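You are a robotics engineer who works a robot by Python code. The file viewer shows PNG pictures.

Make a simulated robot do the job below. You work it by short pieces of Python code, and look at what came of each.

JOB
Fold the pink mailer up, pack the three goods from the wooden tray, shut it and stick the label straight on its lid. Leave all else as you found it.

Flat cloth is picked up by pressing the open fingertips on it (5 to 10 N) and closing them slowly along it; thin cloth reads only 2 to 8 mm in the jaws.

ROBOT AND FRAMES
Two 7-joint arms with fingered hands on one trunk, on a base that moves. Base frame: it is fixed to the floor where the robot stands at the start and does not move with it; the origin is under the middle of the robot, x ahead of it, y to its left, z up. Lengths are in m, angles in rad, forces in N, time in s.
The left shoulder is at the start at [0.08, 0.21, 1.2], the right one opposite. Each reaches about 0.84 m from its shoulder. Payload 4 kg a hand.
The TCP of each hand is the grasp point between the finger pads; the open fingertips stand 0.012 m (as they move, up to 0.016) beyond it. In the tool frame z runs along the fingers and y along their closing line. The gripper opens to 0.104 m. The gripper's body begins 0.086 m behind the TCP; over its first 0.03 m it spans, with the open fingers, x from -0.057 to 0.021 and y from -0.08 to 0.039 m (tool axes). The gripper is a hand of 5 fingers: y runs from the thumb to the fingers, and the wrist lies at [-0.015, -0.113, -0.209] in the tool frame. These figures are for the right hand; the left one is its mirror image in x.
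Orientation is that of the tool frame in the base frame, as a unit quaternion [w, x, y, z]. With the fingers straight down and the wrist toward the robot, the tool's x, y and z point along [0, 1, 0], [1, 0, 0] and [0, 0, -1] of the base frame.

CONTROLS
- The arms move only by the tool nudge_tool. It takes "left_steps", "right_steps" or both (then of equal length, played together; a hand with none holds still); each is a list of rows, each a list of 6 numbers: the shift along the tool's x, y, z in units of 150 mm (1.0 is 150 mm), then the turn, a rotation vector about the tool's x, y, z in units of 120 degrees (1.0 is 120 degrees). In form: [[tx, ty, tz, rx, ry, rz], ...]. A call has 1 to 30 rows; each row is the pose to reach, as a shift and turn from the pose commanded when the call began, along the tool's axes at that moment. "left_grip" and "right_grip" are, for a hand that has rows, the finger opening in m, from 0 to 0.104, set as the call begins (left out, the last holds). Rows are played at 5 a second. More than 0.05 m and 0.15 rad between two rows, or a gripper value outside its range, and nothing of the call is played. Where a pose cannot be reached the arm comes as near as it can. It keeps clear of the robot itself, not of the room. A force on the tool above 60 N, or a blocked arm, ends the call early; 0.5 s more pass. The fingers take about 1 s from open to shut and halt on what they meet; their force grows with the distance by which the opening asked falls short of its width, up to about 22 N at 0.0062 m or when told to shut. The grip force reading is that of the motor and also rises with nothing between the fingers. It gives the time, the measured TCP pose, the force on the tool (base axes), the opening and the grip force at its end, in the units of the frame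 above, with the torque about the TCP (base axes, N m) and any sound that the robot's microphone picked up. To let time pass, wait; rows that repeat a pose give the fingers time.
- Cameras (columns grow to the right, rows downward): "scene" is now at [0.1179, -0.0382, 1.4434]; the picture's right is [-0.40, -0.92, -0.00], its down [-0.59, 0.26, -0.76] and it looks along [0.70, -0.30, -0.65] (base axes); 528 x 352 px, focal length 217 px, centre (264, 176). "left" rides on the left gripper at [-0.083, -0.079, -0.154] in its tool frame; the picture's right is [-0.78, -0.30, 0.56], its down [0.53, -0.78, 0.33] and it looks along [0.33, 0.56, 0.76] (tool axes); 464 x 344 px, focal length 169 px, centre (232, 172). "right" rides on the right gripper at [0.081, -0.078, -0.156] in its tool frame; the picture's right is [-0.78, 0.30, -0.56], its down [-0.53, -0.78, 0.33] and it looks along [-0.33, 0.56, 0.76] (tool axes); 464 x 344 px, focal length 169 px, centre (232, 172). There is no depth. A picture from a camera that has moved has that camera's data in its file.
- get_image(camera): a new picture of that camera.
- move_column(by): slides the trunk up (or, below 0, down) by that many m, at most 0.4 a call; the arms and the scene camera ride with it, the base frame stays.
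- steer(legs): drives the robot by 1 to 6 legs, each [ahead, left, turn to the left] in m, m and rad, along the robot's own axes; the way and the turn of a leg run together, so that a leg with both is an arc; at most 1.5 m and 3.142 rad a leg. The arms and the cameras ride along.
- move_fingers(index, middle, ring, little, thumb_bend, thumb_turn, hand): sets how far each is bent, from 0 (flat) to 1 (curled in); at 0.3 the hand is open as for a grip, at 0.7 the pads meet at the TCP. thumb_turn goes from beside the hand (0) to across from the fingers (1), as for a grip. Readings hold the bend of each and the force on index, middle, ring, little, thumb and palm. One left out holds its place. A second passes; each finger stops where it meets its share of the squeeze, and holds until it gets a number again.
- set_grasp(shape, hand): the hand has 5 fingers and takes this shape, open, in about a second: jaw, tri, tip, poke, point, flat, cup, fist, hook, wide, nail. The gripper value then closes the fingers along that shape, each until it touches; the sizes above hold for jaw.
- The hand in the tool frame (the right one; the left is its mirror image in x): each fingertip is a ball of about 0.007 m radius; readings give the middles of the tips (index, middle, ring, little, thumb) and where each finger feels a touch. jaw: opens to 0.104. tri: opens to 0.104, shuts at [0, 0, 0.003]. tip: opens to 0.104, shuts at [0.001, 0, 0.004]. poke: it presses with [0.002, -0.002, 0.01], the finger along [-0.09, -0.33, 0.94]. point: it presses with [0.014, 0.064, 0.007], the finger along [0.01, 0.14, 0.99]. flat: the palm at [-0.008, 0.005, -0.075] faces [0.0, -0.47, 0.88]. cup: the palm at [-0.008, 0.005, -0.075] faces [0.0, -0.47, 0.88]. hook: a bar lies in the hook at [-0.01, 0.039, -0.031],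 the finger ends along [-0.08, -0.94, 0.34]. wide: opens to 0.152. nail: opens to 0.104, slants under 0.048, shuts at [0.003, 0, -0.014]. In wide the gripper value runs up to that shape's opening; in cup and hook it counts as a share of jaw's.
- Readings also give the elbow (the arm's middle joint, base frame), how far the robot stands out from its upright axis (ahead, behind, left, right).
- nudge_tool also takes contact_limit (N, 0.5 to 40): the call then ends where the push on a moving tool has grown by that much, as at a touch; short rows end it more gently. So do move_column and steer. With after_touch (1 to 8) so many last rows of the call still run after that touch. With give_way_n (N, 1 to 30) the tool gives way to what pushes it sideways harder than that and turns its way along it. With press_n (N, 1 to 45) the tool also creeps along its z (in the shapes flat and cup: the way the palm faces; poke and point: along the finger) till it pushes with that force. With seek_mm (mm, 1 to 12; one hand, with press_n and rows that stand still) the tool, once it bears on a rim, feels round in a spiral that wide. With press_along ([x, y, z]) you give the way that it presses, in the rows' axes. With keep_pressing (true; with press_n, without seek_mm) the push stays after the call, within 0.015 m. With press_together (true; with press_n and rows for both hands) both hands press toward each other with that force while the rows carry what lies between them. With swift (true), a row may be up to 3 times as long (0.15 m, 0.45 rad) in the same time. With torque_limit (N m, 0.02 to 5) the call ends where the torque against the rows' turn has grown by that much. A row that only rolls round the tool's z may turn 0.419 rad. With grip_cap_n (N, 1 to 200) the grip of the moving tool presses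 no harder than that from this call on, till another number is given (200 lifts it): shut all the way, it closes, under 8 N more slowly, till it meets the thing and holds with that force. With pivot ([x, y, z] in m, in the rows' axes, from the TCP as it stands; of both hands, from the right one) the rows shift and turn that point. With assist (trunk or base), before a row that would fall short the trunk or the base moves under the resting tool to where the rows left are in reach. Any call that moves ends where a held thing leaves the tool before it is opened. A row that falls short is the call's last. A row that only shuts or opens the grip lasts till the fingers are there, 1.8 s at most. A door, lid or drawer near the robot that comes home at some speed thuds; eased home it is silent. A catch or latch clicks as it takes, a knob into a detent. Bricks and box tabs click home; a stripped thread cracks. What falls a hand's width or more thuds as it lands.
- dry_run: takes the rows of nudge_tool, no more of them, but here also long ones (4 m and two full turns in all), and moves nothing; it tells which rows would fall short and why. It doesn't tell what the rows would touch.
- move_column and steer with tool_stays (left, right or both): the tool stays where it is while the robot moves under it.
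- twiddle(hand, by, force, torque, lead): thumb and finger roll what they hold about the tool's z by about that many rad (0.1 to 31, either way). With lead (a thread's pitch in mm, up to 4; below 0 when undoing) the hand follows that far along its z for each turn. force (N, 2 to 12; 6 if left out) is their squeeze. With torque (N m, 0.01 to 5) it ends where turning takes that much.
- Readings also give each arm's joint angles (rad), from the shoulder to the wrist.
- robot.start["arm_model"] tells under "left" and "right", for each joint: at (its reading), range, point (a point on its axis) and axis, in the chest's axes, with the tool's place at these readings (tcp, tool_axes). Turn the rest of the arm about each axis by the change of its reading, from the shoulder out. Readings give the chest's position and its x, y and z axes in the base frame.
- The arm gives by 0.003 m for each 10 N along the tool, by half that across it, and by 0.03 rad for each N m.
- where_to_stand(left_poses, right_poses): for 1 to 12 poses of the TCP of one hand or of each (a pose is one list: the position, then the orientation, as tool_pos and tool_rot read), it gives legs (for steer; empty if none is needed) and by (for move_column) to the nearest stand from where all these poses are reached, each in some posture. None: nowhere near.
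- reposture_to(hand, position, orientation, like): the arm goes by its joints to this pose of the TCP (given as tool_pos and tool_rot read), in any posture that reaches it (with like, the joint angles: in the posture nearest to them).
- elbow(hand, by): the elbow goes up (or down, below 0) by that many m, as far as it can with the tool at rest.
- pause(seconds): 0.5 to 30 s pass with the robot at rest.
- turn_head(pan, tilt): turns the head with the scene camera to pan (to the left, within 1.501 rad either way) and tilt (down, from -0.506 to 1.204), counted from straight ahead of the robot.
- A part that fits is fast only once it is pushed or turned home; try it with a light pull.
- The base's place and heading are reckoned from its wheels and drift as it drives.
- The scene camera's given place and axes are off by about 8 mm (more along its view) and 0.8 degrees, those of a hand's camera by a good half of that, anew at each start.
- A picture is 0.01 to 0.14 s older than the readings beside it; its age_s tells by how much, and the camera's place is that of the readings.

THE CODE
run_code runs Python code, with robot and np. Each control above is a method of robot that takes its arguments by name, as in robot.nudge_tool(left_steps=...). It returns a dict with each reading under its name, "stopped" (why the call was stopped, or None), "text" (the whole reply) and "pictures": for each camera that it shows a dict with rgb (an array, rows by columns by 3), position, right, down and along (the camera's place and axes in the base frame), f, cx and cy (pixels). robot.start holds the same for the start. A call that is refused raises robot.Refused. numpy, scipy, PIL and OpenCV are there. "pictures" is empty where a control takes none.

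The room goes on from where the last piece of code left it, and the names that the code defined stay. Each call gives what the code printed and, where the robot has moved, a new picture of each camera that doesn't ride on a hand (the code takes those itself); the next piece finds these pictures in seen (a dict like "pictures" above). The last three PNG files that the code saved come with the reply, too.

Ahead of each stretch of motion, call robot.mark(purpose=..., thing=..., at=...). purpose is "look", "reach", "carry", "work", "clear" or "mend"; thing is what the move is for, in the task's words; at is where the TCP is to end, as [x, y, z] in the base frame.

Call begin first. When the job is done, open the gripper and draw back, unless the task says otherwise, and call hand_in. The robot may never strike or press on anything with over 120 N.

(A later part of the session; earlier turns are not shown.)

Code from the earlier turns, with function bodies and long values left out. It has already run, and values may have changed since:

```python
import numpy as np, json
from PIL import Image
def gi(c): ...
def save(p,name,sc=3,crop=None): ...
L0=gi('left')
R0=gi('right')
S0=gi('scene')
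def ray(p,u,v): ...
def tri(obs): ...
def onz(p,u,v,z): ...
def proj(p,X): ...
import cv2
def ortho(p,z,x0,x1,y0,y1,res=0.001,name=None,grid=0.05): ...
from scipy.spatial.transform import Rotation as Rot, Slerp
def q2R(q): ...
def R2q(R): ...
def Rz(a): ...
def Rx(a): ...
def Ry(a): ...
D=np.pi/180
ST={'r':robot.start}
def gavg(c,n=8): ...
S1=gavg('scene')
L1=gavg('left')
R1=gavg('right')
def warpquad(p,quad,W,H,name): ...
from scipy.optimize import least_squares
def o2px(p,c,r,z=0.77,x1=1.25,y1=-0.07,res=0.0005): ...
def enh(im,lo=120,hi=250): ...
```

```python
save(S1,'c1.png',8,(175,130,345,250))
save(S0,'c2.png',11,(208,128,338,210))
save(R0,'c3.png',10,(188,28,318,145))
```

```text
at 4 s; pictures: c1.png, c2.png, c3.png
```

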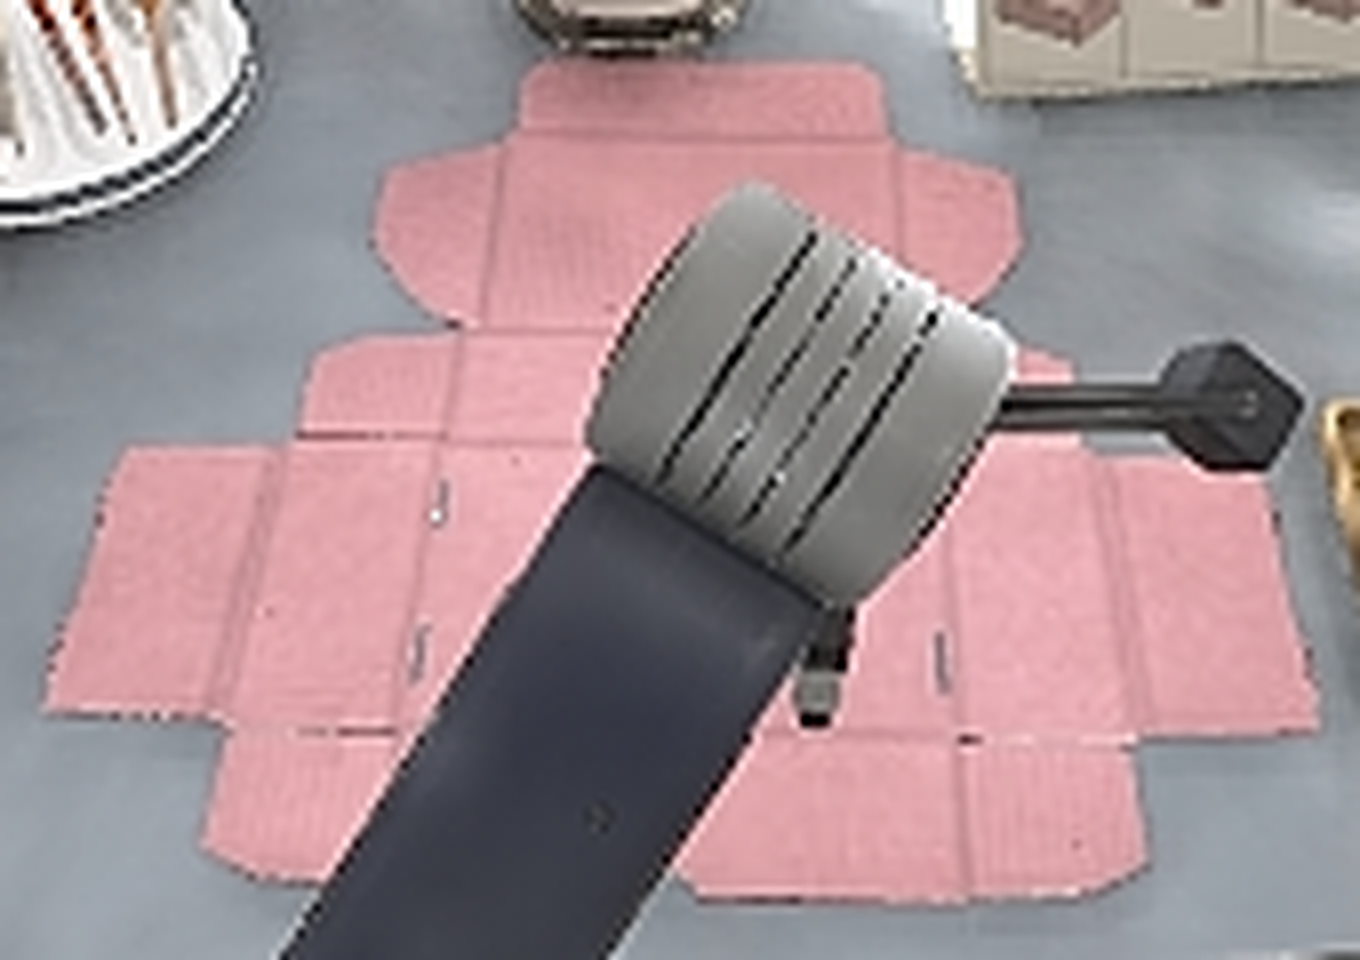

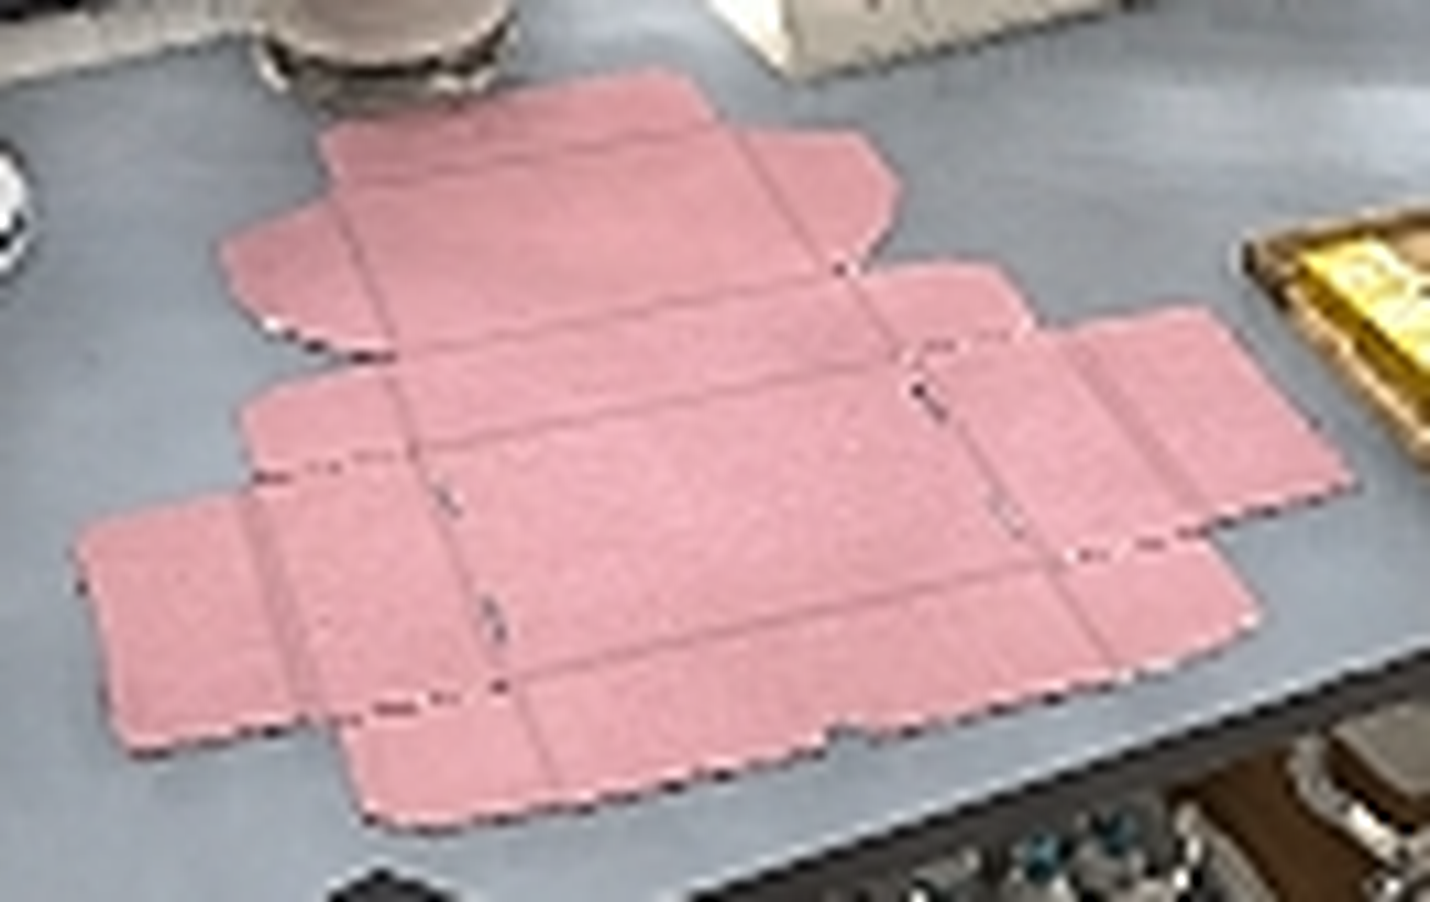

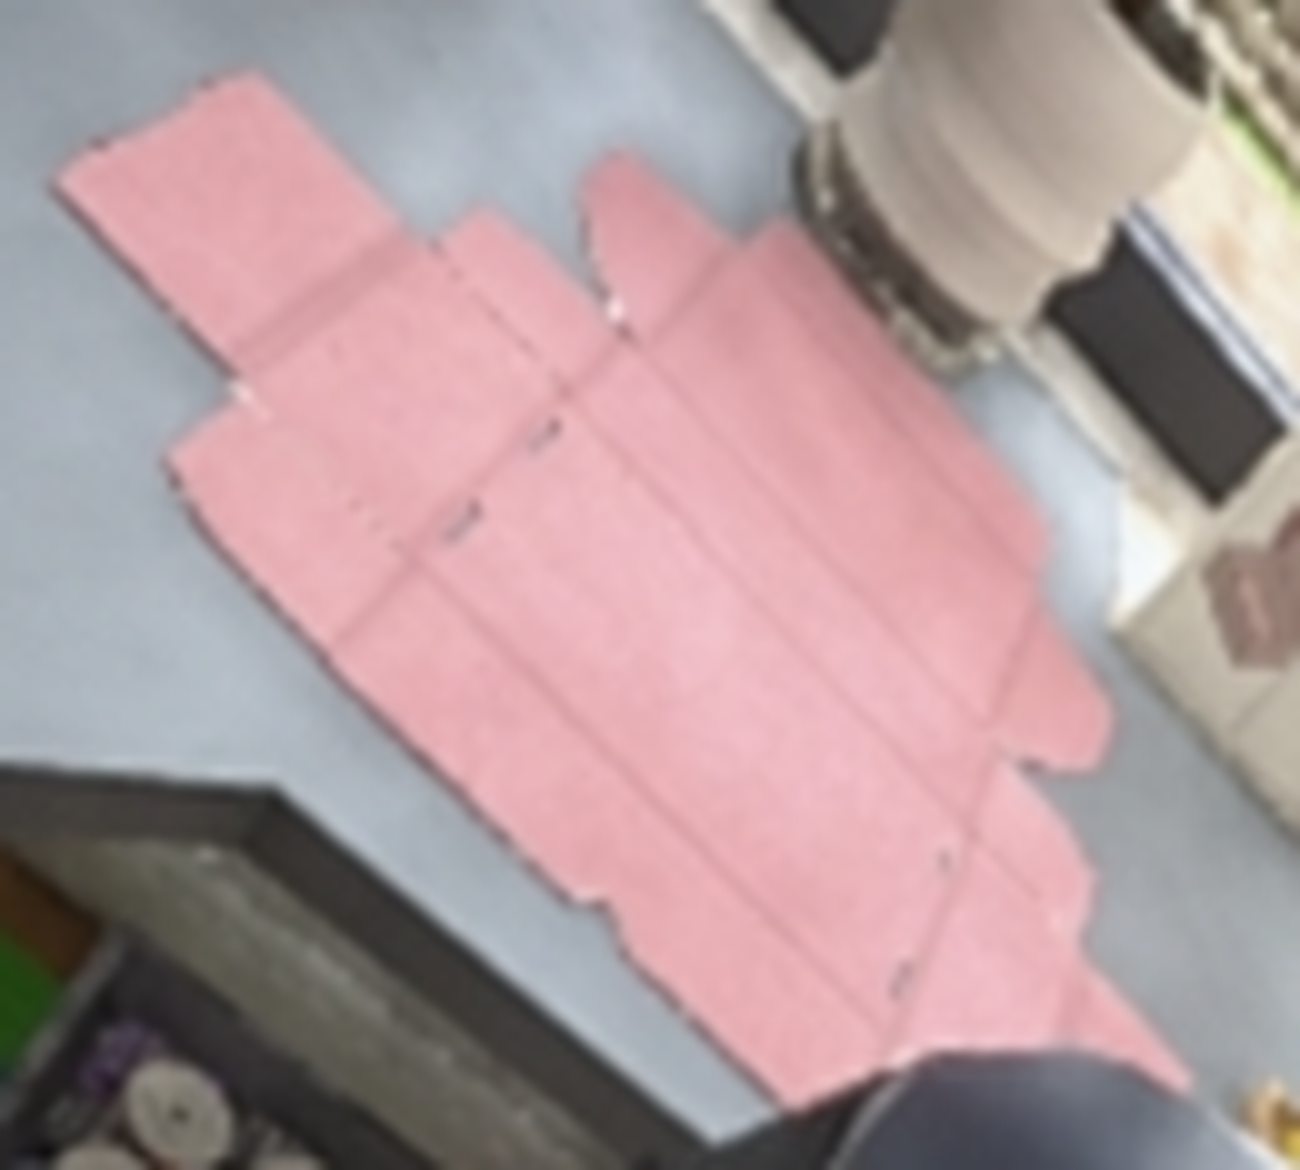

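```python
def Z(o,s,d): return {k:(o[0]+v[0]/s,o[1]+v[1]/s) for k,v in d.items()}
obs={}
obs['L1']=Z((260,60),8,dict(ifR=(703,234),inR=(1180,620),sfR=(353,908),sbR=(205,678),cfR=(450,1027),cbR=(160,578),efR=(967,1083),ecR=(878,1200),fwR=(645,1322),spR=(793,1117),ebR=(293,313),w1R=(62,128),w2R=(131,213)))
obs['L1'].update({k:tuple(o2px(L1,*v)) for k,v in dict(inL=(187,869),efL=(333,1002),ecL=(380,1035),fwL=(470,1052),ltR=(1000,217)).items()})
obs['R1']=Z((70,0),8,dict(ifR=(1113,820),inR=(920,1078),sfR=(470,643),sbR=(650,519),cfR=(394,728),cbR=(729,481),efR=(530,1035),ecR=(405,1003),fwR=(180,876),spR=(440,945),ebR=(995,573),w1R=(1110,404),w2R=(1055,452),ltR=(1003,250)))
obs['L0']=Z((235,0),8,dict(ifL=(117,541),inL=(225,745),sfL=(624,375),sbL=(516,270),cfL=(667,443),cbL=(463,239),efL=(520,700),fwL=(790,562),ebL=(246,325),w1L=(182,168),w2L=(220,211),ltL=(293,27)))
obs['S1']=Z((175,130),8,dict(ifL=(124,447),inL=(45,714),inR=(1322,735),sfL=(418,655),sbL=(440,503),sfR=(941,662),cfR=(958,739),cbL=(445,439),efL=(200,847),efR=(1149,865),fwR=(967,902),spR=(1077,845),ebL=(313,354),w1L=(387,168),w2L=(368,238),w1R=(1013,175),w2R=(1026,247),ltL=(508,137),ltR=(896,142)))
obs['S0']=Z((208,128),11,dict(ifL=(72,530),inL=(127,755),ifR=(1208,305),inR=(1360,487),sfL=(494,622),sbL=(446,498),sfR=(1008,515),sbR=(930,402),cfL=(515,684),cbL=(413,453),cfR=(1052,565),cbR=(903,358),efL=(367,818),efR=(1262,618),fwL=(565,808),fwR=(1123,678),ebL=(236,408),ebR=(1002,268),w1L=(217,246),w1R=(857,132),w2R=(904,190),ltL=(335,197),ltR=(727,125)))
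obs['R0']=Z((188,28),10,dict(ifL=(255,70),inL=(53,182),sfL=(462,523),sbL=(544,436),sfR=(903,978),sbR=(944,860),cfL=(415,560),cbL=(567,392),cbR=(972,830),efL=(165,458),fwL=(323,653),ebL=(490,205),w1L=(628,146),ebR=(1097,880),w1R=(1115,710),w2R=(1100,770)))
pics=dict(L1=L1,R1=R1,L0=L0,S1=S1,S0=S0,R0=R0)
init={'if':(0.071,0.269),'in':(-0.071,0.269),'sf':(-0.04,0.112),'sb':(0.04,0.112),'cf':(-0.077,0.118),'cb':(0.077,0.118),'ef':(-0.13,0.188),'ec':(-0.143,0.165),'fw':(-0.146,0.116),'sp':(-0.12,0.16),'eb':(0.13,0.188),'w1':(0.27,0.175),'w2':(0.21,0.175),'lt':(0.295,0.11)}
names=list(init);hn=[n+s for n in names for s in 'LR' if n not in('sf','sb','cf','cb')]
def corr(p,c):
    Rc=np.stack([p['right'],p['down'],p['along']],1)
    u,_,vt=np.linalg.svd(Rc);Rc=u@vt
    Rn=Rc@Rot.from_rotvec(c[:3]).as_matrix()
    q=dict(p);q['position']=p['position']+Rc@c[3:6];q['right'],q['down'],q['along']=Rn.T
    return q
def unpack(x):
    pose=x[:4];cams={'S':x[4:10],'L':x[10:16],'R':x[16:22]};bm=x[22:25]
    uv=dict(zip(names,x[25:25+2*len(names)].reshape(-1,2)));h=dict(zip(hn,x[25+2*len(names):]))
    return pose,cams,bm,uv,h
def resid(x):
    pose,cams,bm,uv,h=unpack(x);r=[]
    for k,o in obs.items():
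        p=corr(pics[k],cams[k[0]])
        for n,px in o.items():
            u,v=uv[n[:2]];P=Rz(pose[3])@np.array([u,v if n[2]=='L' else -v,h.get(n,0)])+pose[:3]
            if k[1]=='0': P=Rz(bm[2])@P+[bm[0],bm[1],0]
            r+=list((proj(p,P)-px)/0.4)
    for k,c in cams.items():
        s=1 if k=='S' else 0.55
        r+=list(c[:3]/(0.008*s))+list(c[3:]/(0.006*s))
    r+=list(bm/[0.008,0.008,0.008])+[v/0.02 for v in h.values()]
    r+=[(uv['cf'][0]+uv['cb'][0])/1e-4]
    return np.array(r)
x0=np.r_[0.85,-0.415,0.77,-0.095,np.zeros(21),np.array(list(init.values())).ravel(),np.zeros(len(hn))]
sol=least_squares(resid,x0,loss='soft_l1');pose,cams,bm,uv,h=unpack(sol.x)
sd=np.sqrt(np.diag(np.linalg.inv(sol.jac.T@sol.jac)))
print(pose,sd[:4],cams,bm,np.sqrt(np.mean(sol.fun**2)))
for n in names: print(n,uv[n],[round(h.get(n+s,0)*1000,1) for s in 'LR'])
```

```text
[ 0.8654 -0.4162  0.7548 -0.1021] [0.0065 0.0035 0.0052 0.0033] {'S': array([ 0.0025,  0.0009,  0.0046,  0.0014, -0.0073,  0.022 ]), 'L': array([-0.0001, -0.0024, -0.    , -0.0082,  0.0094,  0.005 ]), 'R': array([-0.0026, -0.0026,  0.0029,  0.002 ,  0.0027, -0.0009])} [ 0.0048  0.0051 -0.008 ] 0.6195865412375776
if [0.0744 0.2779] [np.float64(-1.9), np.float64(-1.0)]
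in [-0.0732  0.2767] [np.float64(-0.9), np.float64(-0.2)]
sf [-0.0421  0.1166] [0, 0]
sb [0.0419 0.1166] [0, 0]
cf [-0.0802  0.1209] [0, 0]
cb [0.0802 0.1211] [0, 0]
ef [-0.1348  0.1944] [np.float64(-2.0), np.float64(-1.6)]
ec [-0.148   0.1697] [np.float64(-3.4), np.float64(-0.6)]
fw [-0.1525  0.1205] [np.float64(-0.7), np.float64(-0.2)]
sp [-0.1283  0.1663] [np.float64(0.0), np.float64(0.4)]
eb [0.1358 0.1944] [np.float64(-0.4), np.float64(0.3)]
w1 [0.2822 0.1778] [np.float64(-3.1), np.float64(-2.7)]
w2 [0.2199 0.1781] [np.float64(1.0), np.float64(-0.4)]
lt [0.3062 0.1105] [np.float64(-1.3), np.float64(-0.0)]
at 4 s; pictures: none, as the robot has not moved
```

```python
save(L1,'c1.png',7,(165,120,295,285))
save(S1,'c2.png',10,(390,200,528,300))
a=np.concatenate([np.array(Image.fromarray(R1['rgb']).crop((190,225,245,280)).resize((700,700),Image.LANCZOS)),np.array(Image.fromarray(R0['rgb']).crop((222,130,277,185)).resize((700,700),Image.LANCZOS))],1)
Image.fromarray((255*(a/255.)**0.6).astype(np.uint8)).save('c3.png')
r=ST['r']
for h,p in (('left',L1),('right',R1)):
    T=np.array(r[h+'_tool_pos'])+np.array(r[h+'_fingertips'])@q2R(r[h+'_tool_rot']).T
    print(h,proj(p,T),proj(S1,T))
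```

```text
left [[223.0436 163.7387]
 [213.0837 169.9082]
 [202.998  175.6367]
 [185.1417 178.8199]
 [250.6668 260.7288]] [[278.3386 177.5017]
 [272.4758 177.1029]
 [267.0576 176.4834]
 [261.9615 172.8897]
 [277.8725 211.0129]]
right [[240.3319 163.0836]
 [249.6929 169.665 ]
 [260.2103 175.6469]
 [278.0504 177.814 ]
 [210.7165 260.5224]] [[397.2118 223.8044]
 [403.5467 223.6023]
 [410.8425 223.1089]
 [420.97   219.7655]
 [421.4619 272.103 ]]
at 4 s; pictures: c1.png, c2.png, c3.png
```

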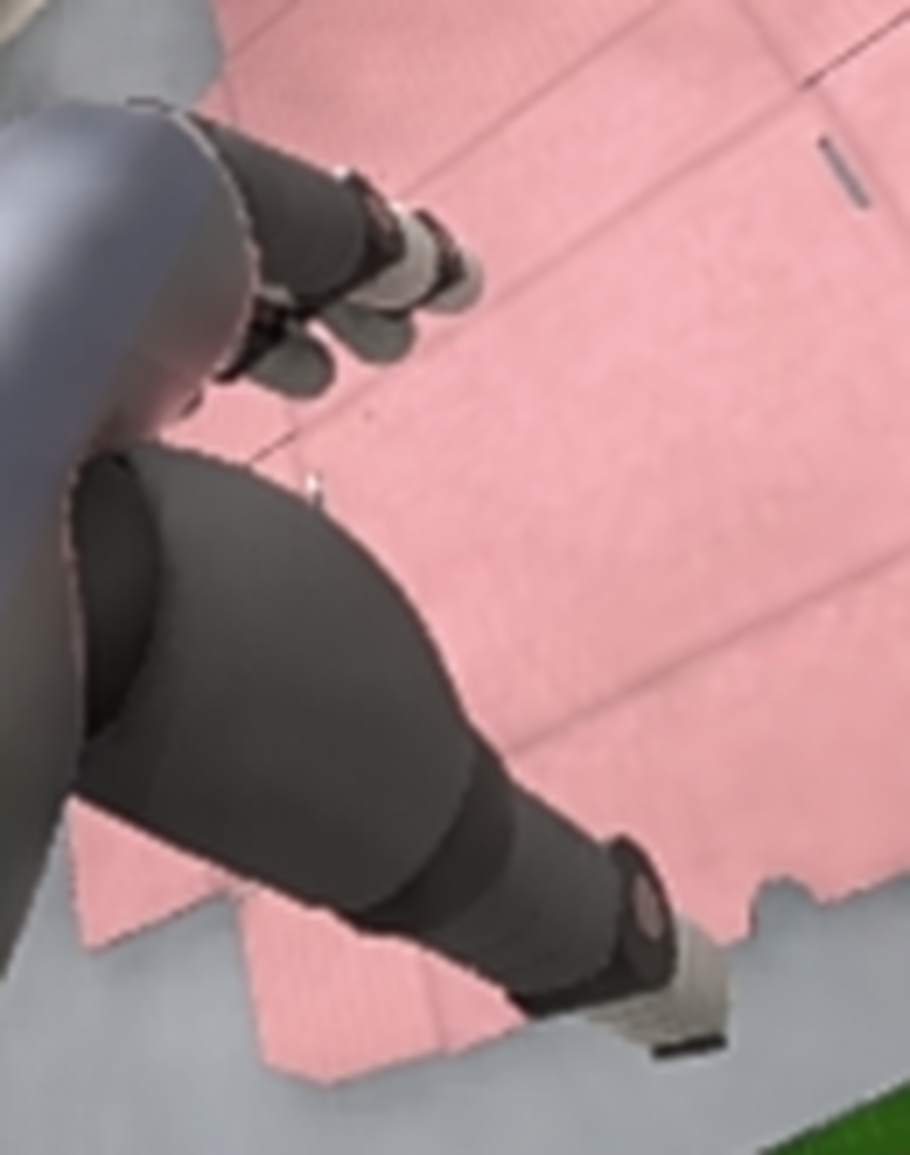

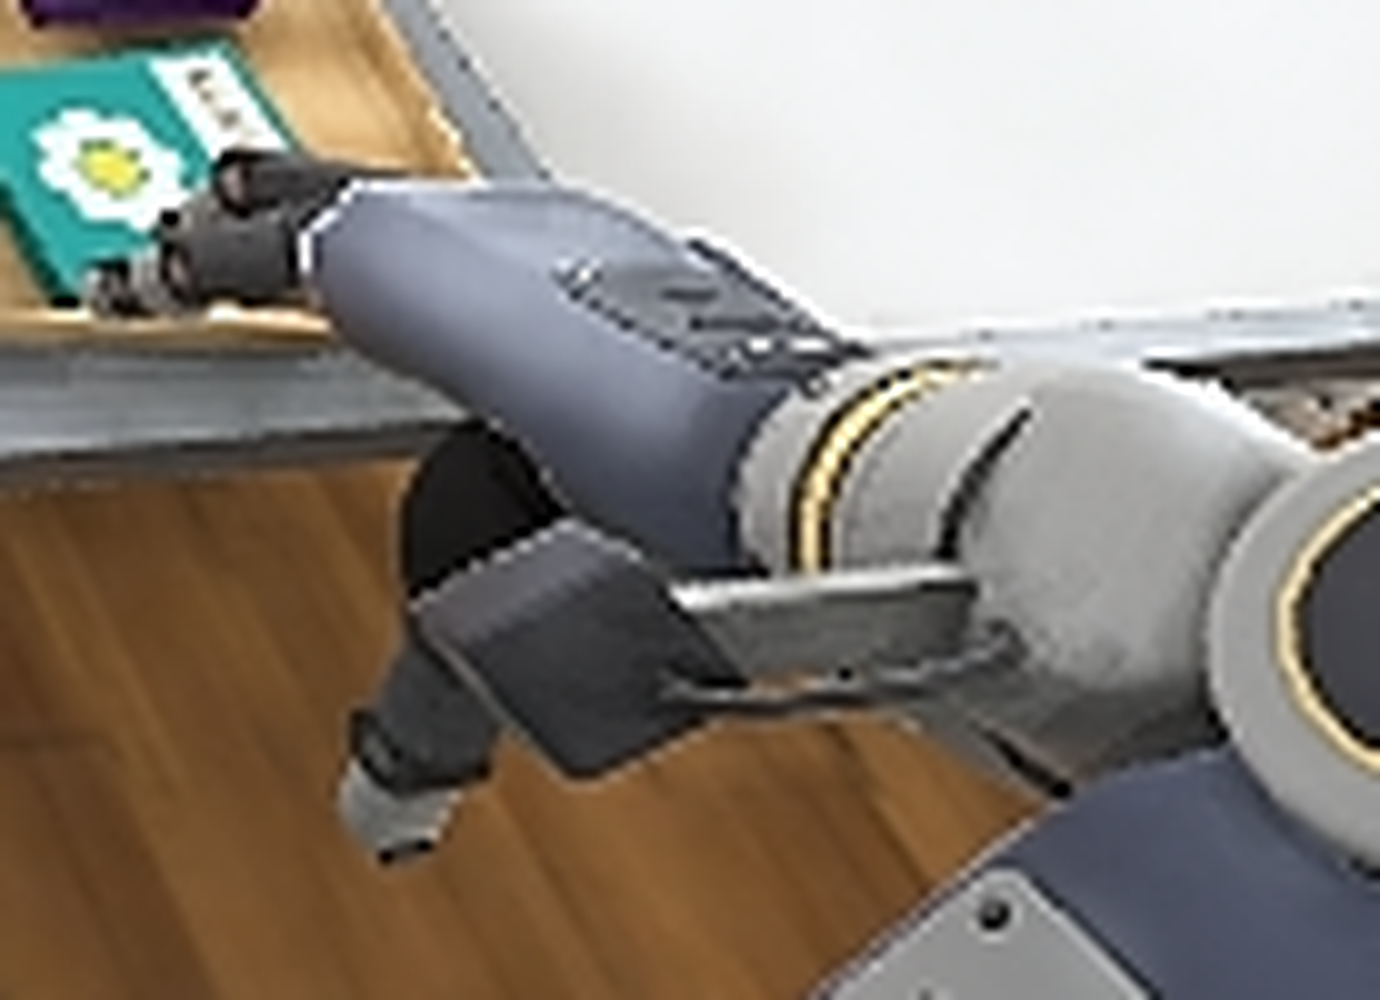

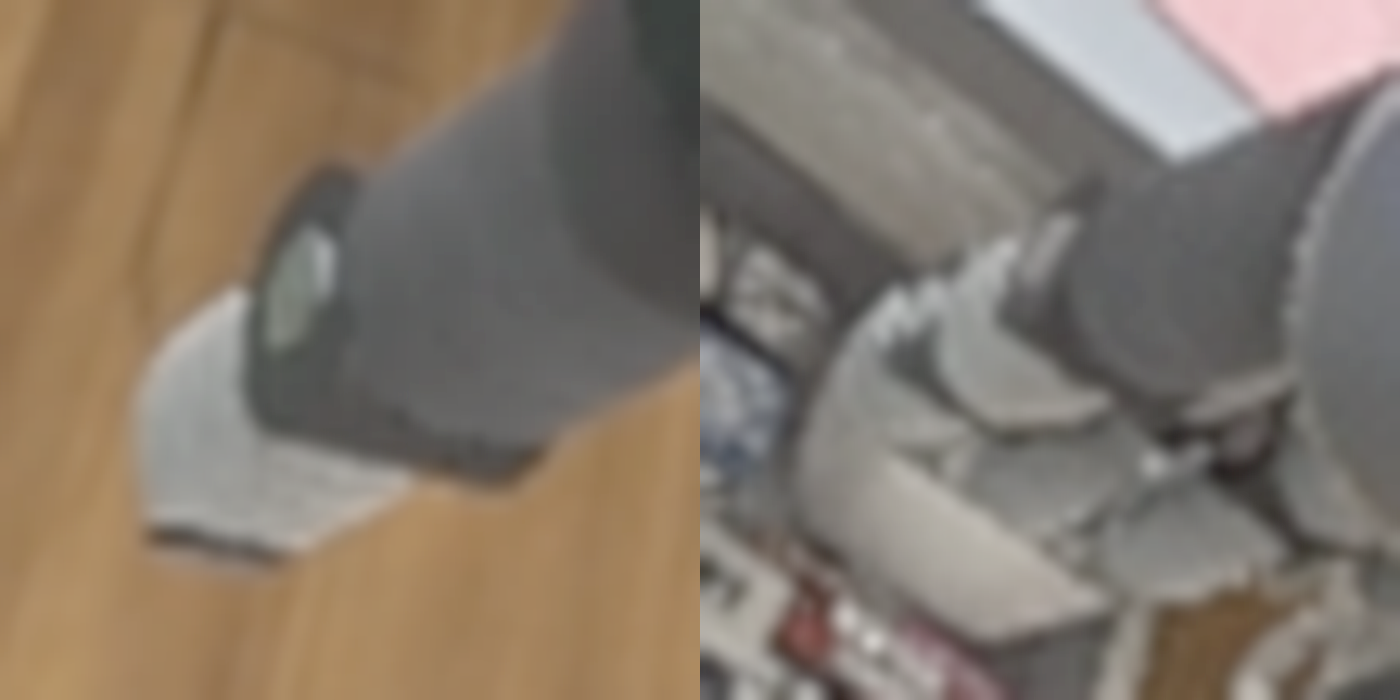

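```python
CAM={'scene':cams['S'].copy(),'left':cams['L'].copy(),'right':cams['R'].copy()}
def shot(c,n=1): return corr(gavg(c,n),CAM[c])
AM=robot.start['arm_model']
def fk(h,q,r=None):
    r=r or ST['r'];m=AM[h];R=np.eye(3);t=np.zeros(3);pts=[]
    for i in range(7):
        p=np.array(m['point'][i]);a=np.array(m['axis'][i]);a=a/np.linalg.norm(a)
        pts.append(R@p+t)
        Ri=Rot.from_rotvec(a*(q[i]-m['at'][i])).as_matrix()
        t=R@(p-Ri@p)+t;R=R@Ri
    C=np.array(r['chest axes']).T;c=np.array(r['chest position'])
    return C@(R@np.array(m['tcp'])+t)+c, C@R@np.array(m['tool_axes']).T, np.array(pts)@C.T+c
def ik(h,P,R,q0=None,r=None,w=0.002):
    r=r or ST['r'];q0=np.array(r[h+'_joint angles'] if q0 is None else q0);lo,hi=np.array(AM[h]['range']).T
    def f(q):
        p,Rr,_=fk(h,q,r);return np.r_[p-P,0.2*Rot.from_matrix(Rr@R.T).as_rotvec(),w*(q-q0)]
    s=least_squares(f,np.clip(q0,lo+0.021,hi-0.021),bounds=(lo+0.02,hi-0.02))
    return s.x,np.linalg.norm(s.fun[:6]),fk(h,s.x,r)[2]
for h in('left','right'):
    p,R_,pts=fk(h,ST['r'][h+'_joint angles']);print(p,ST['r'][h+'_tool_pos'],pts[3],ST['r'][h+'_elbow'])
def cur(h):
    r=ST['r'];return np.array(r[h+'_tool_pos'],float),q2R(r[h+'_tool_rot'])
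def tips(h,r=None):
    r=r or ST['r'];return np.array(r[h+'_tool_pos'])+np.array(r[h+'_fingertips'])@q2R(r[h+'_tool_rot']).T
def ang(R1,R2): return np.linalg.norm(Rot.from_matrix(R1.T@R2).as_rotvec())
def lerp(a,b,t):
    return a[0]+(b[0]-a[0])*t, a[1]@Rot.from_rotvec(Rot.from_matrix(a[1].T@b[1]).as_rotvec()*t).as_matrix()
def dens(start,wps,ds=0.035,da=0.13):
    out=[];a=start
    for w in wps:
        d_s=w[2] if len(w)>2 else ds
        n=max(1,int(np.ceil(max(np.linalg.norm(w[0]-a[0])/d_s,ang(a[1],w[1])/da)-1e-6)))
        out+=[lerp(a,w,(i+1)/n) for i in range(n)];a=w
    return out
def smooth(start,wps,ds=0.035,da=0.13,n=None,blend=0.35):
    # rounded path through way points, evenly timed
    fine=[start]+dens(start,[w[:2] for w in wps],ds/8,da/8)
    P=np.array([f[0] for f in fine]);Q=np.array([Rot.from_matrix(f[1]).as_quat() for f in fine])
    for i in range(1,len(Q)):
        if Q[i]@Q[i-1]<0: Q[i]=-Q[i]
    for _ in range(int(blend*100)):
        P[1:-1]=(P[:-2]+P[1:-1]*2+P[2:])/4;Q[1:-1]=(Q[:-2]+Q[1:-1]*2+Q[2:])/4
    n=n or int(np.ceil((len(fine)-1)/8))
    idx=np.linspace(0,len(fine)-1,n+1)[1:]
    ii=np.arange(len(fine))
    return [(np.array([np.interp(i,ii,P[:,k]) for k in range(3)]),Rot.from_quat([np.interp(i,ii,Q[:,k]) for k in range(4)]).as_matrix()) for i in idx]
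def rows(h,path,start=None):
    p0,R0_=start or cur(h)
    return [[float(v) for v in np.r_[R0_.T@(p-p0)/0.15,Rot.from_matrix(R0_.T@R).as_rotvec()/(120*D)]] for p,R in [w[:2] for w in path]]
def brief(r,hs=('left','right')):
    print('t',r['clock'],'stopped:',r['stopped'])
    for h in hs:
        print(' ',h,'pos',r[h+'_tool_pos'],'F',r[h+'_ft_force'],'T',r[h+'_wrist_torque'],'gap',r[h+'_finger_gap'],'ff',r[h+'_finger forces'],'q',r[h+'_joint angles'])
    known=set(k for k in robot.start)
    for l in r['text'].split('\n'):
        if l.split(':')[0] not in known: print('  >',l)
def go(left=None,right=None,lg=None,rg=None,quiet=False,**kw):
    n=max(len(left or []),len(right or []));a={}
    for h,path,g in(('left',left,lg),('right',right,rg)):
        if path:
            path=list(path)+[path[-1]]*(n-len(path));a[h+'_steps']=rows(h,path)
            if g is not None:a[h+'_grip']=g
    r=robot.nudge_tool(**a,**kw);ST['r']=r
    if not quiet: brief(r,[h for h,p in(('left',left),('right',right)) if p] if False else ('left','right'))
    return r
def dry(left=None,right=None):
    n=max(len(left or []),len(right or []));a={}
    for h,path in(('left',left),('right',right)):
        if path: a[h+'_steps']=rows(h,list(path)+[path[-1]]*(n-len(path)))
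    r=robot.dry_run(**a);print('DRY',r['text'][:700]);return r
def do(fn,**kw):
    r=getattr(robot,fn)(**kw);ST['r']=r;brief(r);return r
R_DOWN=np.array([[0,1,0],[1,0,0],[0,0,-1.]]).T
def ori(yaw=0,pitch=0,roll=0):
    # yaw: heading of tool y (deg, from box X); pitch>0: tool z leans toward tool y; roll>0: tool z leans toward tool x
    return Rz(yaw*D)@R_DOWN@Rx(-pitch*D)@Ry(roll*D)
BX={'c':np.array([0.8654,-0.4162,0.755]),'a':-0.102}
def W(x,y,z): return BX['c']+Rz(BX['a'])@np.array([x,y,z],float)
def Bv(P): return (np.asarray(P)-BX['c'])@Rz(BX['a'])
def WR(R): return Rz(BX['a'])@R
def at(pt,R,tip=(0,0,0)):
    Rw=WR(R);return W(*pt)-Rw@np.array(tip,float),Rw
print(ori(0,30)[:,2],ori(90,0)[:,1])
for h,pt,o in [('left',(-0.1,0.06,0),ori(-90)),('left',(-0.1,0.06,0),ori(-60)),('right',(-0.1,-0.12,0.03),ori(90)),('right',(-0.1,-0.28,0.0),ori(90)),('right',(0.05,-0.15,0.0),ori(90,20))]:
    P,R_=at(pt,o);q,e,pts=ik(h,P,R_);print(h,q,round(e,4),pts[3],pts[5])
dry(left=[at((-0.02,0.05,0.02),ori(-90))])
```

```text
[ 0.7499 -0.4535  0.9467] [0.7516, -0.4559, 0.9449] [ 0.4983 -0.2685  0.9439] [0.4993, -0.2676, 0.9441]
[ 0.5757 -0.7471  0.945 ] [0.5767, -0.7477, 0.9424] [ 0.3663 -0.6203  0.9018] [0.3673, -0.6223, 0.8989]
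[ 0.5    0.    -0.866] [0. 1. 0.]
left [-0.1001  0.5293  0.0794  1.0866  0.6058 -1.6026 -1.5401] 0.0001 [ 0.5012 -0.2038  0.9312] [ 0.7984 -0.235   0.9643]
left [-0.1321  0.332   0.0723  1.3542  0.527  -1.3427 -1.0431] 0.0001 [ 0.4462 -0.1963  0.9101] [ 0.7392 -0.2367  0.9642]
right [ 0.1363  0.5146 -0.1782  1.2146  0.7357 -1.6571 -1.4341] 0.0001 [ 0.4636 -0.6284  0.9293] [ 0.757  -0.6398  0.9942]
right [ 0.4398  0.597  -0.1014  0.9874  0.6774 -1.7764 -1.8317] 0.0001 [ 0.4681 -0.6743  0.9409] [ 0.7407 -0.7989  0.9642]
right [ 0.1709  1.0788  0.3191  0.0549  0.6737 -1.3458 -2.0465] 0.0317 [ 0.586  -0.654   1.0417] [ 0.854  -0.7338  0.9312]
DRY every row is in reach
left fingertips at the last pose, as now bent (base frame): [[0.838, -0.42, 0.773], [0.855, -0.422, 0.772], [0.871, -0.425, 0.776], [0.887, -0.424, 0.795], [0.856, -0.304, 0.774]]
at 4 s; pictures: scene
```

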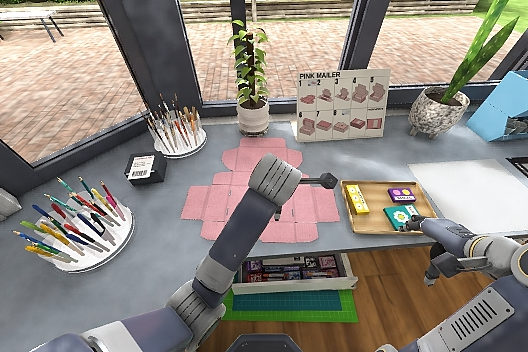

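```python
S1c=corr(S1,CAM['scene']);L1c=corr(L1,CAM['left']);R1c=corr(R1,CAM['right'])
def oldc(p,c):
    q=corr(p,CAM[c]);Ri=Rz(-bm[2]);q['position']=Ri@(q['position']-[bm[0],bm[1],0])
    for k in('right','down','along'):q[k]=Ri@q[k]
    return q
S0c=oldc(S0,'scene');L0c=oldc(L0,'left');R0c=oldc(R0,'right')
ortho(S1c,0.755,0.4,1.4,-1.1,0.4,res=0.001,name='o.png',grid=0.1)
print('desk corner',onz(L1c,733/3,898/3,0.755),onz(R0c,188+27.3,28+78.7,0.755),onz(L0c,235+970/8,652/8,0.755))
print('edge',onz(L1c,1390/3,578/3,0.755),onz(R1c,0,247/3,0.755),onz(R1c,740/3,622/3,0.755))
print('pink pen top',tri([(S1c,322/3,590/3),(S0c,510/3,543/3),(L0c,550/3,293/3)]))
print('red pencil tip',tri([(S1c,303/3,541/3),(S0c,487/3,505/3),(L0c,500/3,260/3)]))
print('tray far-left corner',tri([(S1c,1023/3,541/3),(L1c,1077/3,195/3),(R1c,671/3,313/3)]))
print('label corners',tri([(S1c,118+150/16,145+548/16),(L0c,573/3,291/3),(S0c,497/3,535/3)]),tri([(S1c,118+508/16,145+517/16),(L0c,623/3,238/3),(S0c,553/3,516/3)]))
```

```text
desk corner [ 0.6678 -0.2963  0.755 ] [ 0.6617 -0.2893  0.755 ] [ 0.6622 -0.2873  0.755 ]
edge [ 0.6682 -0.665   0.755 ] [ 0.6662 -0.4169  0.755 ] [ 0.6677 -0.9008  0.755 ]
pink pen top (array([0.82  , 0.0326, 0.9046]), array([0.0002, 0.0003, 0.0001]))
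red pencil tip (array([0.8572, 0.0485, 0.938 ]), array([0.0015, 0.0033, 0.0033]))
tray far-left corner (array([ 0.9347, -0.7404,  0.7641]), array([0.0026, 0.0023, 0.003 ]))
label corners (array([0.9606, 0.0612, 0.8204]), array([0.0013, 0.0028, 0.0038])) (array([ 0.9612, -0.02  ,  0.8251]), array([0.0008, 0.0011, 0.0011]))
at 4 s; pictures: o.png
```

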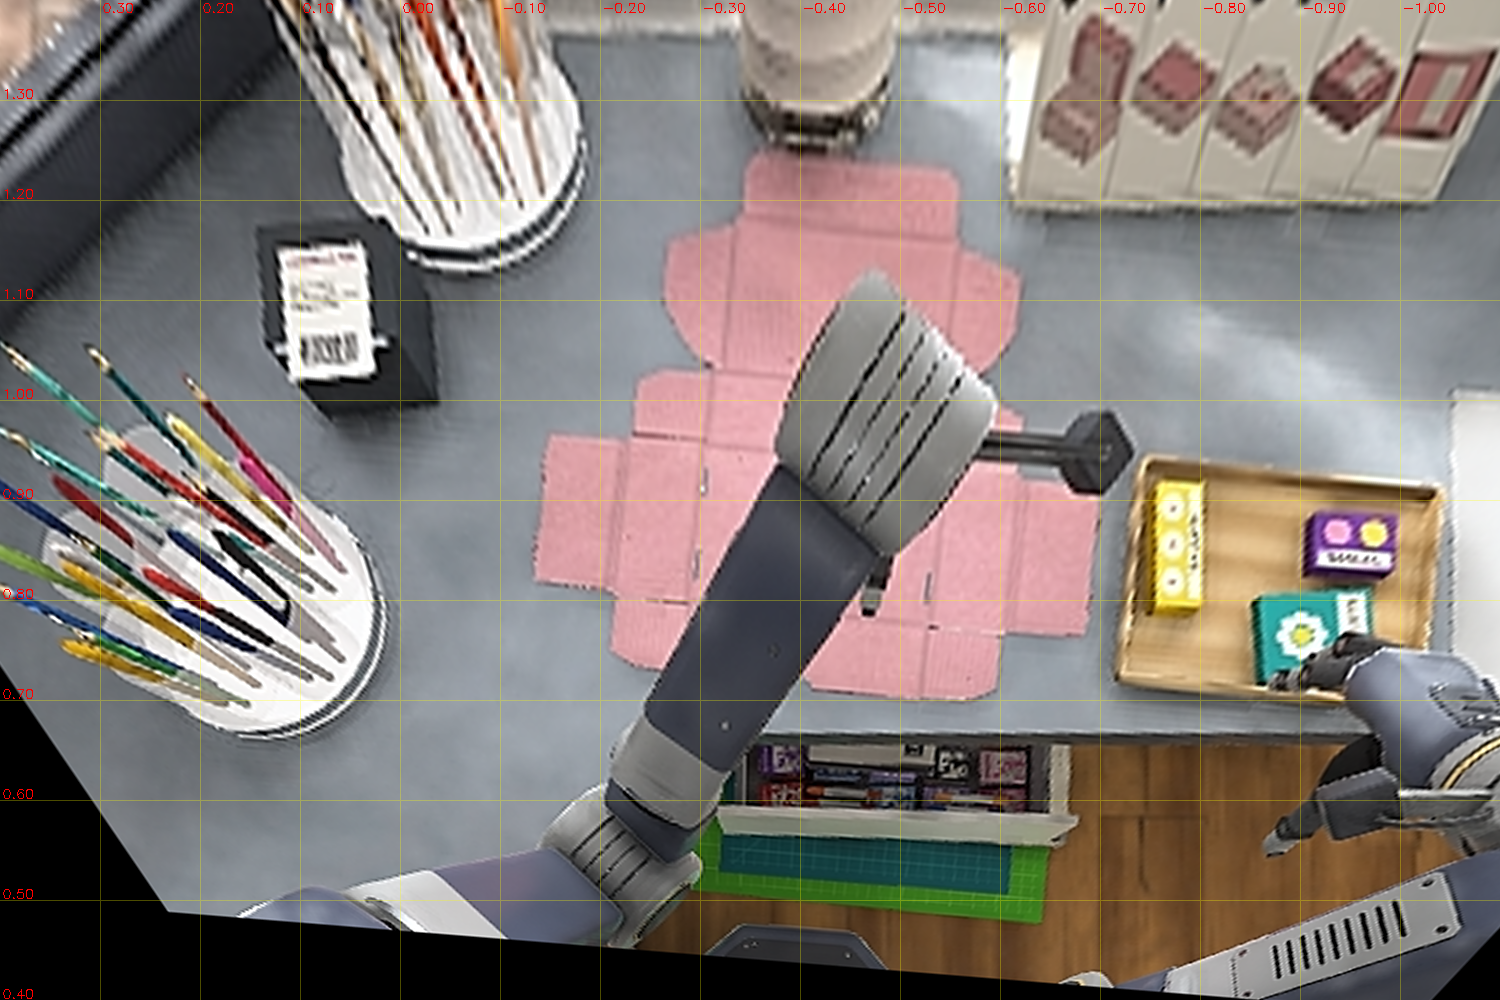

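```python
import copy
def rtr(dz):
    r=dict(ST['r']);r['chest position']=list(np.array(r['chest position'])+[0,0,dz]);return r
TH=np.array([0,-0.06,0.002])
old=dict(BX);BX['c']=np.array([0.77,-0.39,0.755])
tests=[('left hold before slide','left',(0.095,0.07,0.011),ori(-90),(0,0,0)),
('left hold','left',(0,0.085,0.011),ori(-90),(0,0,0)),
('front0','right',(-0.15,-0.07,-0.02),ori(0,30),TH),
('front1','right',(-0.06,-0.07,0.06),ori(0,10),TH),
('wing thumb','right',(0.25,-0.18,0.01),ori(70,20),TH),
('wing thumb45','right',(0.19,-0.16,0.01),ori(40,20),TH),
('wing hook','right',(0.24,-0.18,0.01),ori(-90,-30),(0,0.03,0)),
('side scoop','right',(0,-0.28,0.01),ori(90,20),TH),
('side pinch','right',(-0.018,-0.117,0.03),ori(90,0),(0,0,0)),
('lside scoop','left',(0,0.28,0.01),ori(-90,20),TH),
('goods','right',(0.14,-0.55,0.02),ori(0,0),(0,0,0)),
('lidtop','right',(0.08,-0.05,0.28),ori(0,20),(0,0,0))]
for dz in (0,-0.06,-0.12):
    print('dz',dz)
    for n,h,pt,o,tp in tests:
        P,R_=at(pt,o,tp);q,e,pts=ik(h,P,R_,r=rtr(dz));print('  %-24s'%n,np.round(q,2),round(e,3),np.round(pts[3],2),np.round(pts[5],2))
BX.update(old)
print([robot.get_image(camera='left').get('left_ft_force') for _ in range(4)], robot.get_image(camera='left')['text'])
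```

```text
dz 0
  left hold before slide   [-0.05  0.95  0.22  0.45  0.47 -1.47 -1.73] 0.0 [ 0.6  -0.21  1.01] [ 0.9  -0.22  0.98]
  left hold                [-0.02  0.55  0.1   1.1   0.6  -1.69 -1.6 ] 0.0 [ 0.51 -0.19  0.93] [ 0.81 -0.19  0.98]
  front0                   [-0.34 -0.32 -0.44  1.7  -1.31 -0.8   1.41] 0.0 [ 0.23 -0.63  0.92] [ 0.46 -0.44  0.89]
  front1                   [-0.13  0.18 -0.46  1.72 -0.4  -1.22  0.65] 0.0 [ 0.37 -0.6   0.9 ] [ 0.61 -0.46  1.01]
  wing thumb               [ 0.06  1.14  0.39  0.05  0.73 -0.93 -1.79] 0.059 [ 0.6  -0.63  1.06] [ 0.88 -0.68  0.96]
  wing thumb45             [-0.03  0.89  0.21  0.46  0.8  -0.76 -1.28] 0.0 [ 0.56 -0.6   1.  ] [ 0.85 -0.65  0.95]
  wing hook                [-0.11  1.24 -0.19  0.05  0.06 -1.15  1.78] 0.046 [ 0.61 -0.59  1.08] [ 0.91 -0.57  1.02]
  side scoop               [ 0.34  0.59  0.06  0.93  0.92 -1.84 -1.82] 0.0 [ 0.48 -0.66  0.94] [ 0.74 -0.79  0.95]
  side pinch               [ 0.11  0.47 -0.21  1.29  0.74 -1.64 -1.38] 0.0 [ 0.45 -0.62  0.92] [ 0.74 -0.62  0.99]
  lside scoop              [ 0.35  0.78  0.32  0.65  0.63 -1.94 -2.04] 0.0 [ 0.56 -0.13  0.97] [0.83 0.01 0.95]
  goods                    [ 0.63  0.99  0.09  0.41  0.4  -0.91 -0.84] 0.0 [ 0.52 -0.75  1.02] [ 0.74 -0.95  0.98]
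  lidtop                   [-0.26  0.72 -0.34  1.71 -0.31 -1.55  0.51] 0.0 [ 0.52 -0.57  0.96] [ 0.67 -0.44  1.19]
dz -0.06
  left hold before slide   [-0.05  0.95  0.16  0.66  0.51 -1.63 -1.61] 0.0 [ 0.6  -0.21  0.95] [ 0.9  -0.22  0.98]
  left hold                [-0.01  0.59  0.09  1.23  0.62 -1.83 -1.49] 0.0 [ 0.52 -0.19  0.88] [ 0.81 -0.19  0.98]
  front0                   [-0.22 -0.34 -0.54  1.9  -1.17 -0.86  1.15] 0.0 [ 0.22 -0.62  0.86] [ 0.46 -0.44  0.89]
  front1                   [-0.17  0.29 -0.44  1.83 -0.35 -1.42  0.59] 0.0 [ 0.41 -0.6   0.85] [ 0.61 -0.46  1.01]
  wing thumb               [ 0.07  1.23  0.36  0.05  0.71 -1.03 -1.7 ] 0.044 [ 0.61 -0.63  1.02] [ 0.9  -0.69  0.96]
  wing thumb45             [-0.01  0.87  0.11  0.69  0.73 -0.88 -1.04] 0.0 [ 0.55 -0.61  0.93] [ 0.85 -0.65  0.95]
  wing hook                [-0.11  1.34 -0.19  0.05  0.06 -1.28  1.76] 0.036 [ 0.62 -0.59  1.05] [ 0.92 -0.57  1.02]
  side scoop               [ 0.34  0.62  0.05  1.09  0.97 -1.95 -1.65] 0.0 [ 0.48 -0.66  0.88] [ 0.74 -0.79  0.95]
  side pinch               [ 0.11  0.53 -0.2   1.4   0.76 -1.78 -1.26] 0.0 [ 0.47 -0.63  0.87] [ 0.74 -0.62  0.99]
  lside scoop              [ 0.5   0.77 -0.07  0.85  1.01 -1.99 -1.8 ] 0.0 [ 0.55 -0.1   0.91] [0.83 0.01 0.95]
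  goods                    [ 0.63  0.98  0.07  0.61  0.36 -1.09 -0.74] 0.0 [ 0.52 -0.75  0.96] [ 0.74 -0.95  0.98]
  lidtop                   [-0.27  0.9  -0.32  1.7  -0.26 -1.7   0.46] 0.0 [ 0.56 -0.56  0.94] [ 0.67 -0.44  1.19]
dz -0.12
  left hold before slide   [-0.05  0.99  0.14  0.77  0.54 -1.77 -1.51] 0.0 [ 0.61 -0.21  0.9 ] [ 0.9  -0.22  0.98]
  left hold                [-0.01  0.67  0.08  1.33  0.65 -1.97 -1.38] 0.0 [ 0.54 -0.2   0.83] [ 0.81 -0.19  0.98]
  front0                   [-0.18 -0.3  -0.64  2.07 -1.05 -1.    0.94] 0.0 [ 0.24 -0.62  0.8 ] [ 0.46 -0.44  0.89]
  front1                   [-0.21  0.43 -0.4   1.9  -0.3  -1.62  0.54] 0.0 [ 0.45 -0.59  0.8 ] [ 0.61 -0.46  1.01]
  wing thumb               [ 0.08  1.33  0.34  0.05  0.69 -1.12 -1.61] 0.033 [ 0.62 -0.64  0.99] [ 0.91 -0.7   0.95]
  wing thumb45             [-0.    0.9   0.06  0.83  0.66 -1.   -0.88] 0.0 [ 0.56 -0.61  0.88] [ 0.85 -0.65  0.95]
  wing hook                [-0.11  1.44 -0.19  0.05  0.07 -1.4   1.74] 0.03 [ 0.63 -0.59  1.02] [ 0.93 -0.57  1.02]
  side scoop               [ 0.43  0.68 -0.11  1.21  1.14 -1.99 -1.46] 0.0 [ 0.49 -0.68  0.83] [ 0.74 -0.79  0.95]
  side pinch               [ 0.1   0.63 -0.18  1.48  0.81 -1.91 -1.14] 0.0 [ 0.49 -0.63  0.83] [ 0.74 -0.62  0.99]
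  lside scoop              [ 0.63  0.84 -0.35  0.97  1.29 -1.99 -1.59] 0.0 [ 0.54 -0.06  0.87] [0.83 0.01 0.95]
  goods                    [ 0.63  1.03  0.06  0.73  0.34 -1.24 -0.67] 0.0 [ 0.53 -0.76  0.91] [ 0.74 -0.95  0.98]
  lidtop                   [-0.28  1.08 -0.3   1.64 -0.22 -1.82  0.42] 0.0 [ 0.59 -0.55  0.92] [ 0.67 -0.44  1.19]
[None, None, None, None] taken
at 4 s; pictures: none, as the robot has not moved
```

```python
Lpre=at((0.0,0.085,0.028),ori(-90))
robot.mark(purpose='reach',thing='pink mailer',at=[float(v) for v in at((0,0.085,0.013),ori(-90))[0]])
r=do('move_column',by=-0.05)
Lpath=smooth(cur('left'),[at((-0.02,0.06,0.09),ori(-70)),Lpre])
old=dict(BX);BX['c']=np.array([0.77,-0.39,0.755])
Rpre=at((-0.19,-0.10,0.05),ori(20,35),TH)
BX.update(old)
Rpath=smooth(cur('right'),[Rpre],n=len(Lpath))
print(len(Lpath))
d=dry(left=Lpath,right=Rpath)
```

```text
t 5.4 stopped: None
  left pos [0.752, -0.4553, 0.8953] F [0.0, 0.2, 1.1] T [0.0, 0.03, -0.03] gap 0.1037 ff [0.0, 0.0, 0.0, 0.0, 0.0, 0.0] q [-0.552, 0.613, -0.168, 1.679, -0.316, -1.766, 0.569]
  right pos [0.577, -0.7482, 0.8944] F [0.4, 1.5, -0.4] T [-0.03, 0.0, -0.02] gap 0.1036 ff [0.0, 0.0, 0.0, 0.0, 0.0, 0.0] q [0.667, 0.183, 0.162, 2.311, 0.475, -1.983, -0.527]
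13
DRY every row is in reach
left fingertips at the last pose, as now bent (base frame): [[0.861, -0.388, 0.781], [0.878, -0.39, 0.78], [0.894, -0.393, 0.784], [0.91, -0.391, 0.803], [0.879, -0.272, 0.782]]
right fingertips at the last pose, as now bent (base frame): [[0.663, -0.44, 0.871], [0.668, -0.456, 0.871], [0.67, -0.473, 0.874], [0.662, -0.49, 0.888], [0.571, -0.47, 0.805]]
at 5 s; pictures: scene
```

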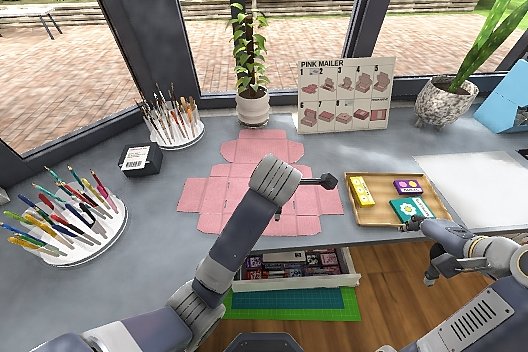

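```python
r=go(left=Lpath,right=Rpath)
L2=shot('left',4);R2=shot('right',4)
r=go(left=[cur('left')]*4,press_n=5)
print(tips('left'))
L3=shot('left',4);S3=shot('scene',4)
save(L3,'l.png',2.5);save(S3,'s.png');save(R2,'r.png',2.5)
```

```text
t 9.1 stopped: None
  left pos [0.8724, -0.3308, 0.7813] F [-1.3, 0.1, -0.4] T [-0.02, -0.03, -0.05] gap 0.1037 ff [0.0, 0.0, 0.1, 0.0, 0.0, 0.0] q [0.031, 0.941, -0.087, 0.682, 0.717, -1.611, -1.541]
  right pos [0.6191, -0.4576, 0.8408] F [-0.5, -0.7, -0.2] T [0.02, -0.02, -0.02] gap 0.104 ff [0.1, 0.0, 0.0, 0.0, 0.0, 0.0] q [0.216, -0.813, -0.468, 2.231, 0.3, -0.283, -0.675]
  > left joints allow a turn about the tool's z of: [0.349, -3.491]
  > right joints allow a turn about the tool's z of: [0.0, -2.094]
t 10.2 stopped: None
  left pos [0.8722, -0.332, 0.7722] F [-1.0, -0.3, -0.2] T [-0.01, 0.0, 0.05] gap 0.1037 ff [0.0, 0.0, 0.0, 0.0, 0.0, 0.1] q [0.03, 0.935, -0.087, 0.663, 0.717, -1.593, -1.555]
  right pos [0.6192, -0.4577, 0.8407] F [-0.5, -0.1, 0.3] T [0.0, -0.01, -0.02] gap 0.104 ff [0.0, 0.0, 0.1, 0.1, 0.0, 0.0] q [0.216, -0.813, -0.468, 2.231, 0.3, -0.283, -0.675]
  > left_mean force: [0.0, -0.12, 0.0]
  > right_mean force: [-0.02, -0.21, 0.26]
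  > left joints allow a turn about the tool's z of: [0.349, -3.316]
[[ 0.8601 -0.3891  0.7691]
 [ 0.8772 -0.3926  0.7688]
 [ 0.8934 -0.3941  0.7717]
 [ 0.9087 -0.3927  0.7907]
 [ 0.8782 -0.2733  0.7702]]
at 10 s; pictures: scene, l.png, s.png, r.png
```

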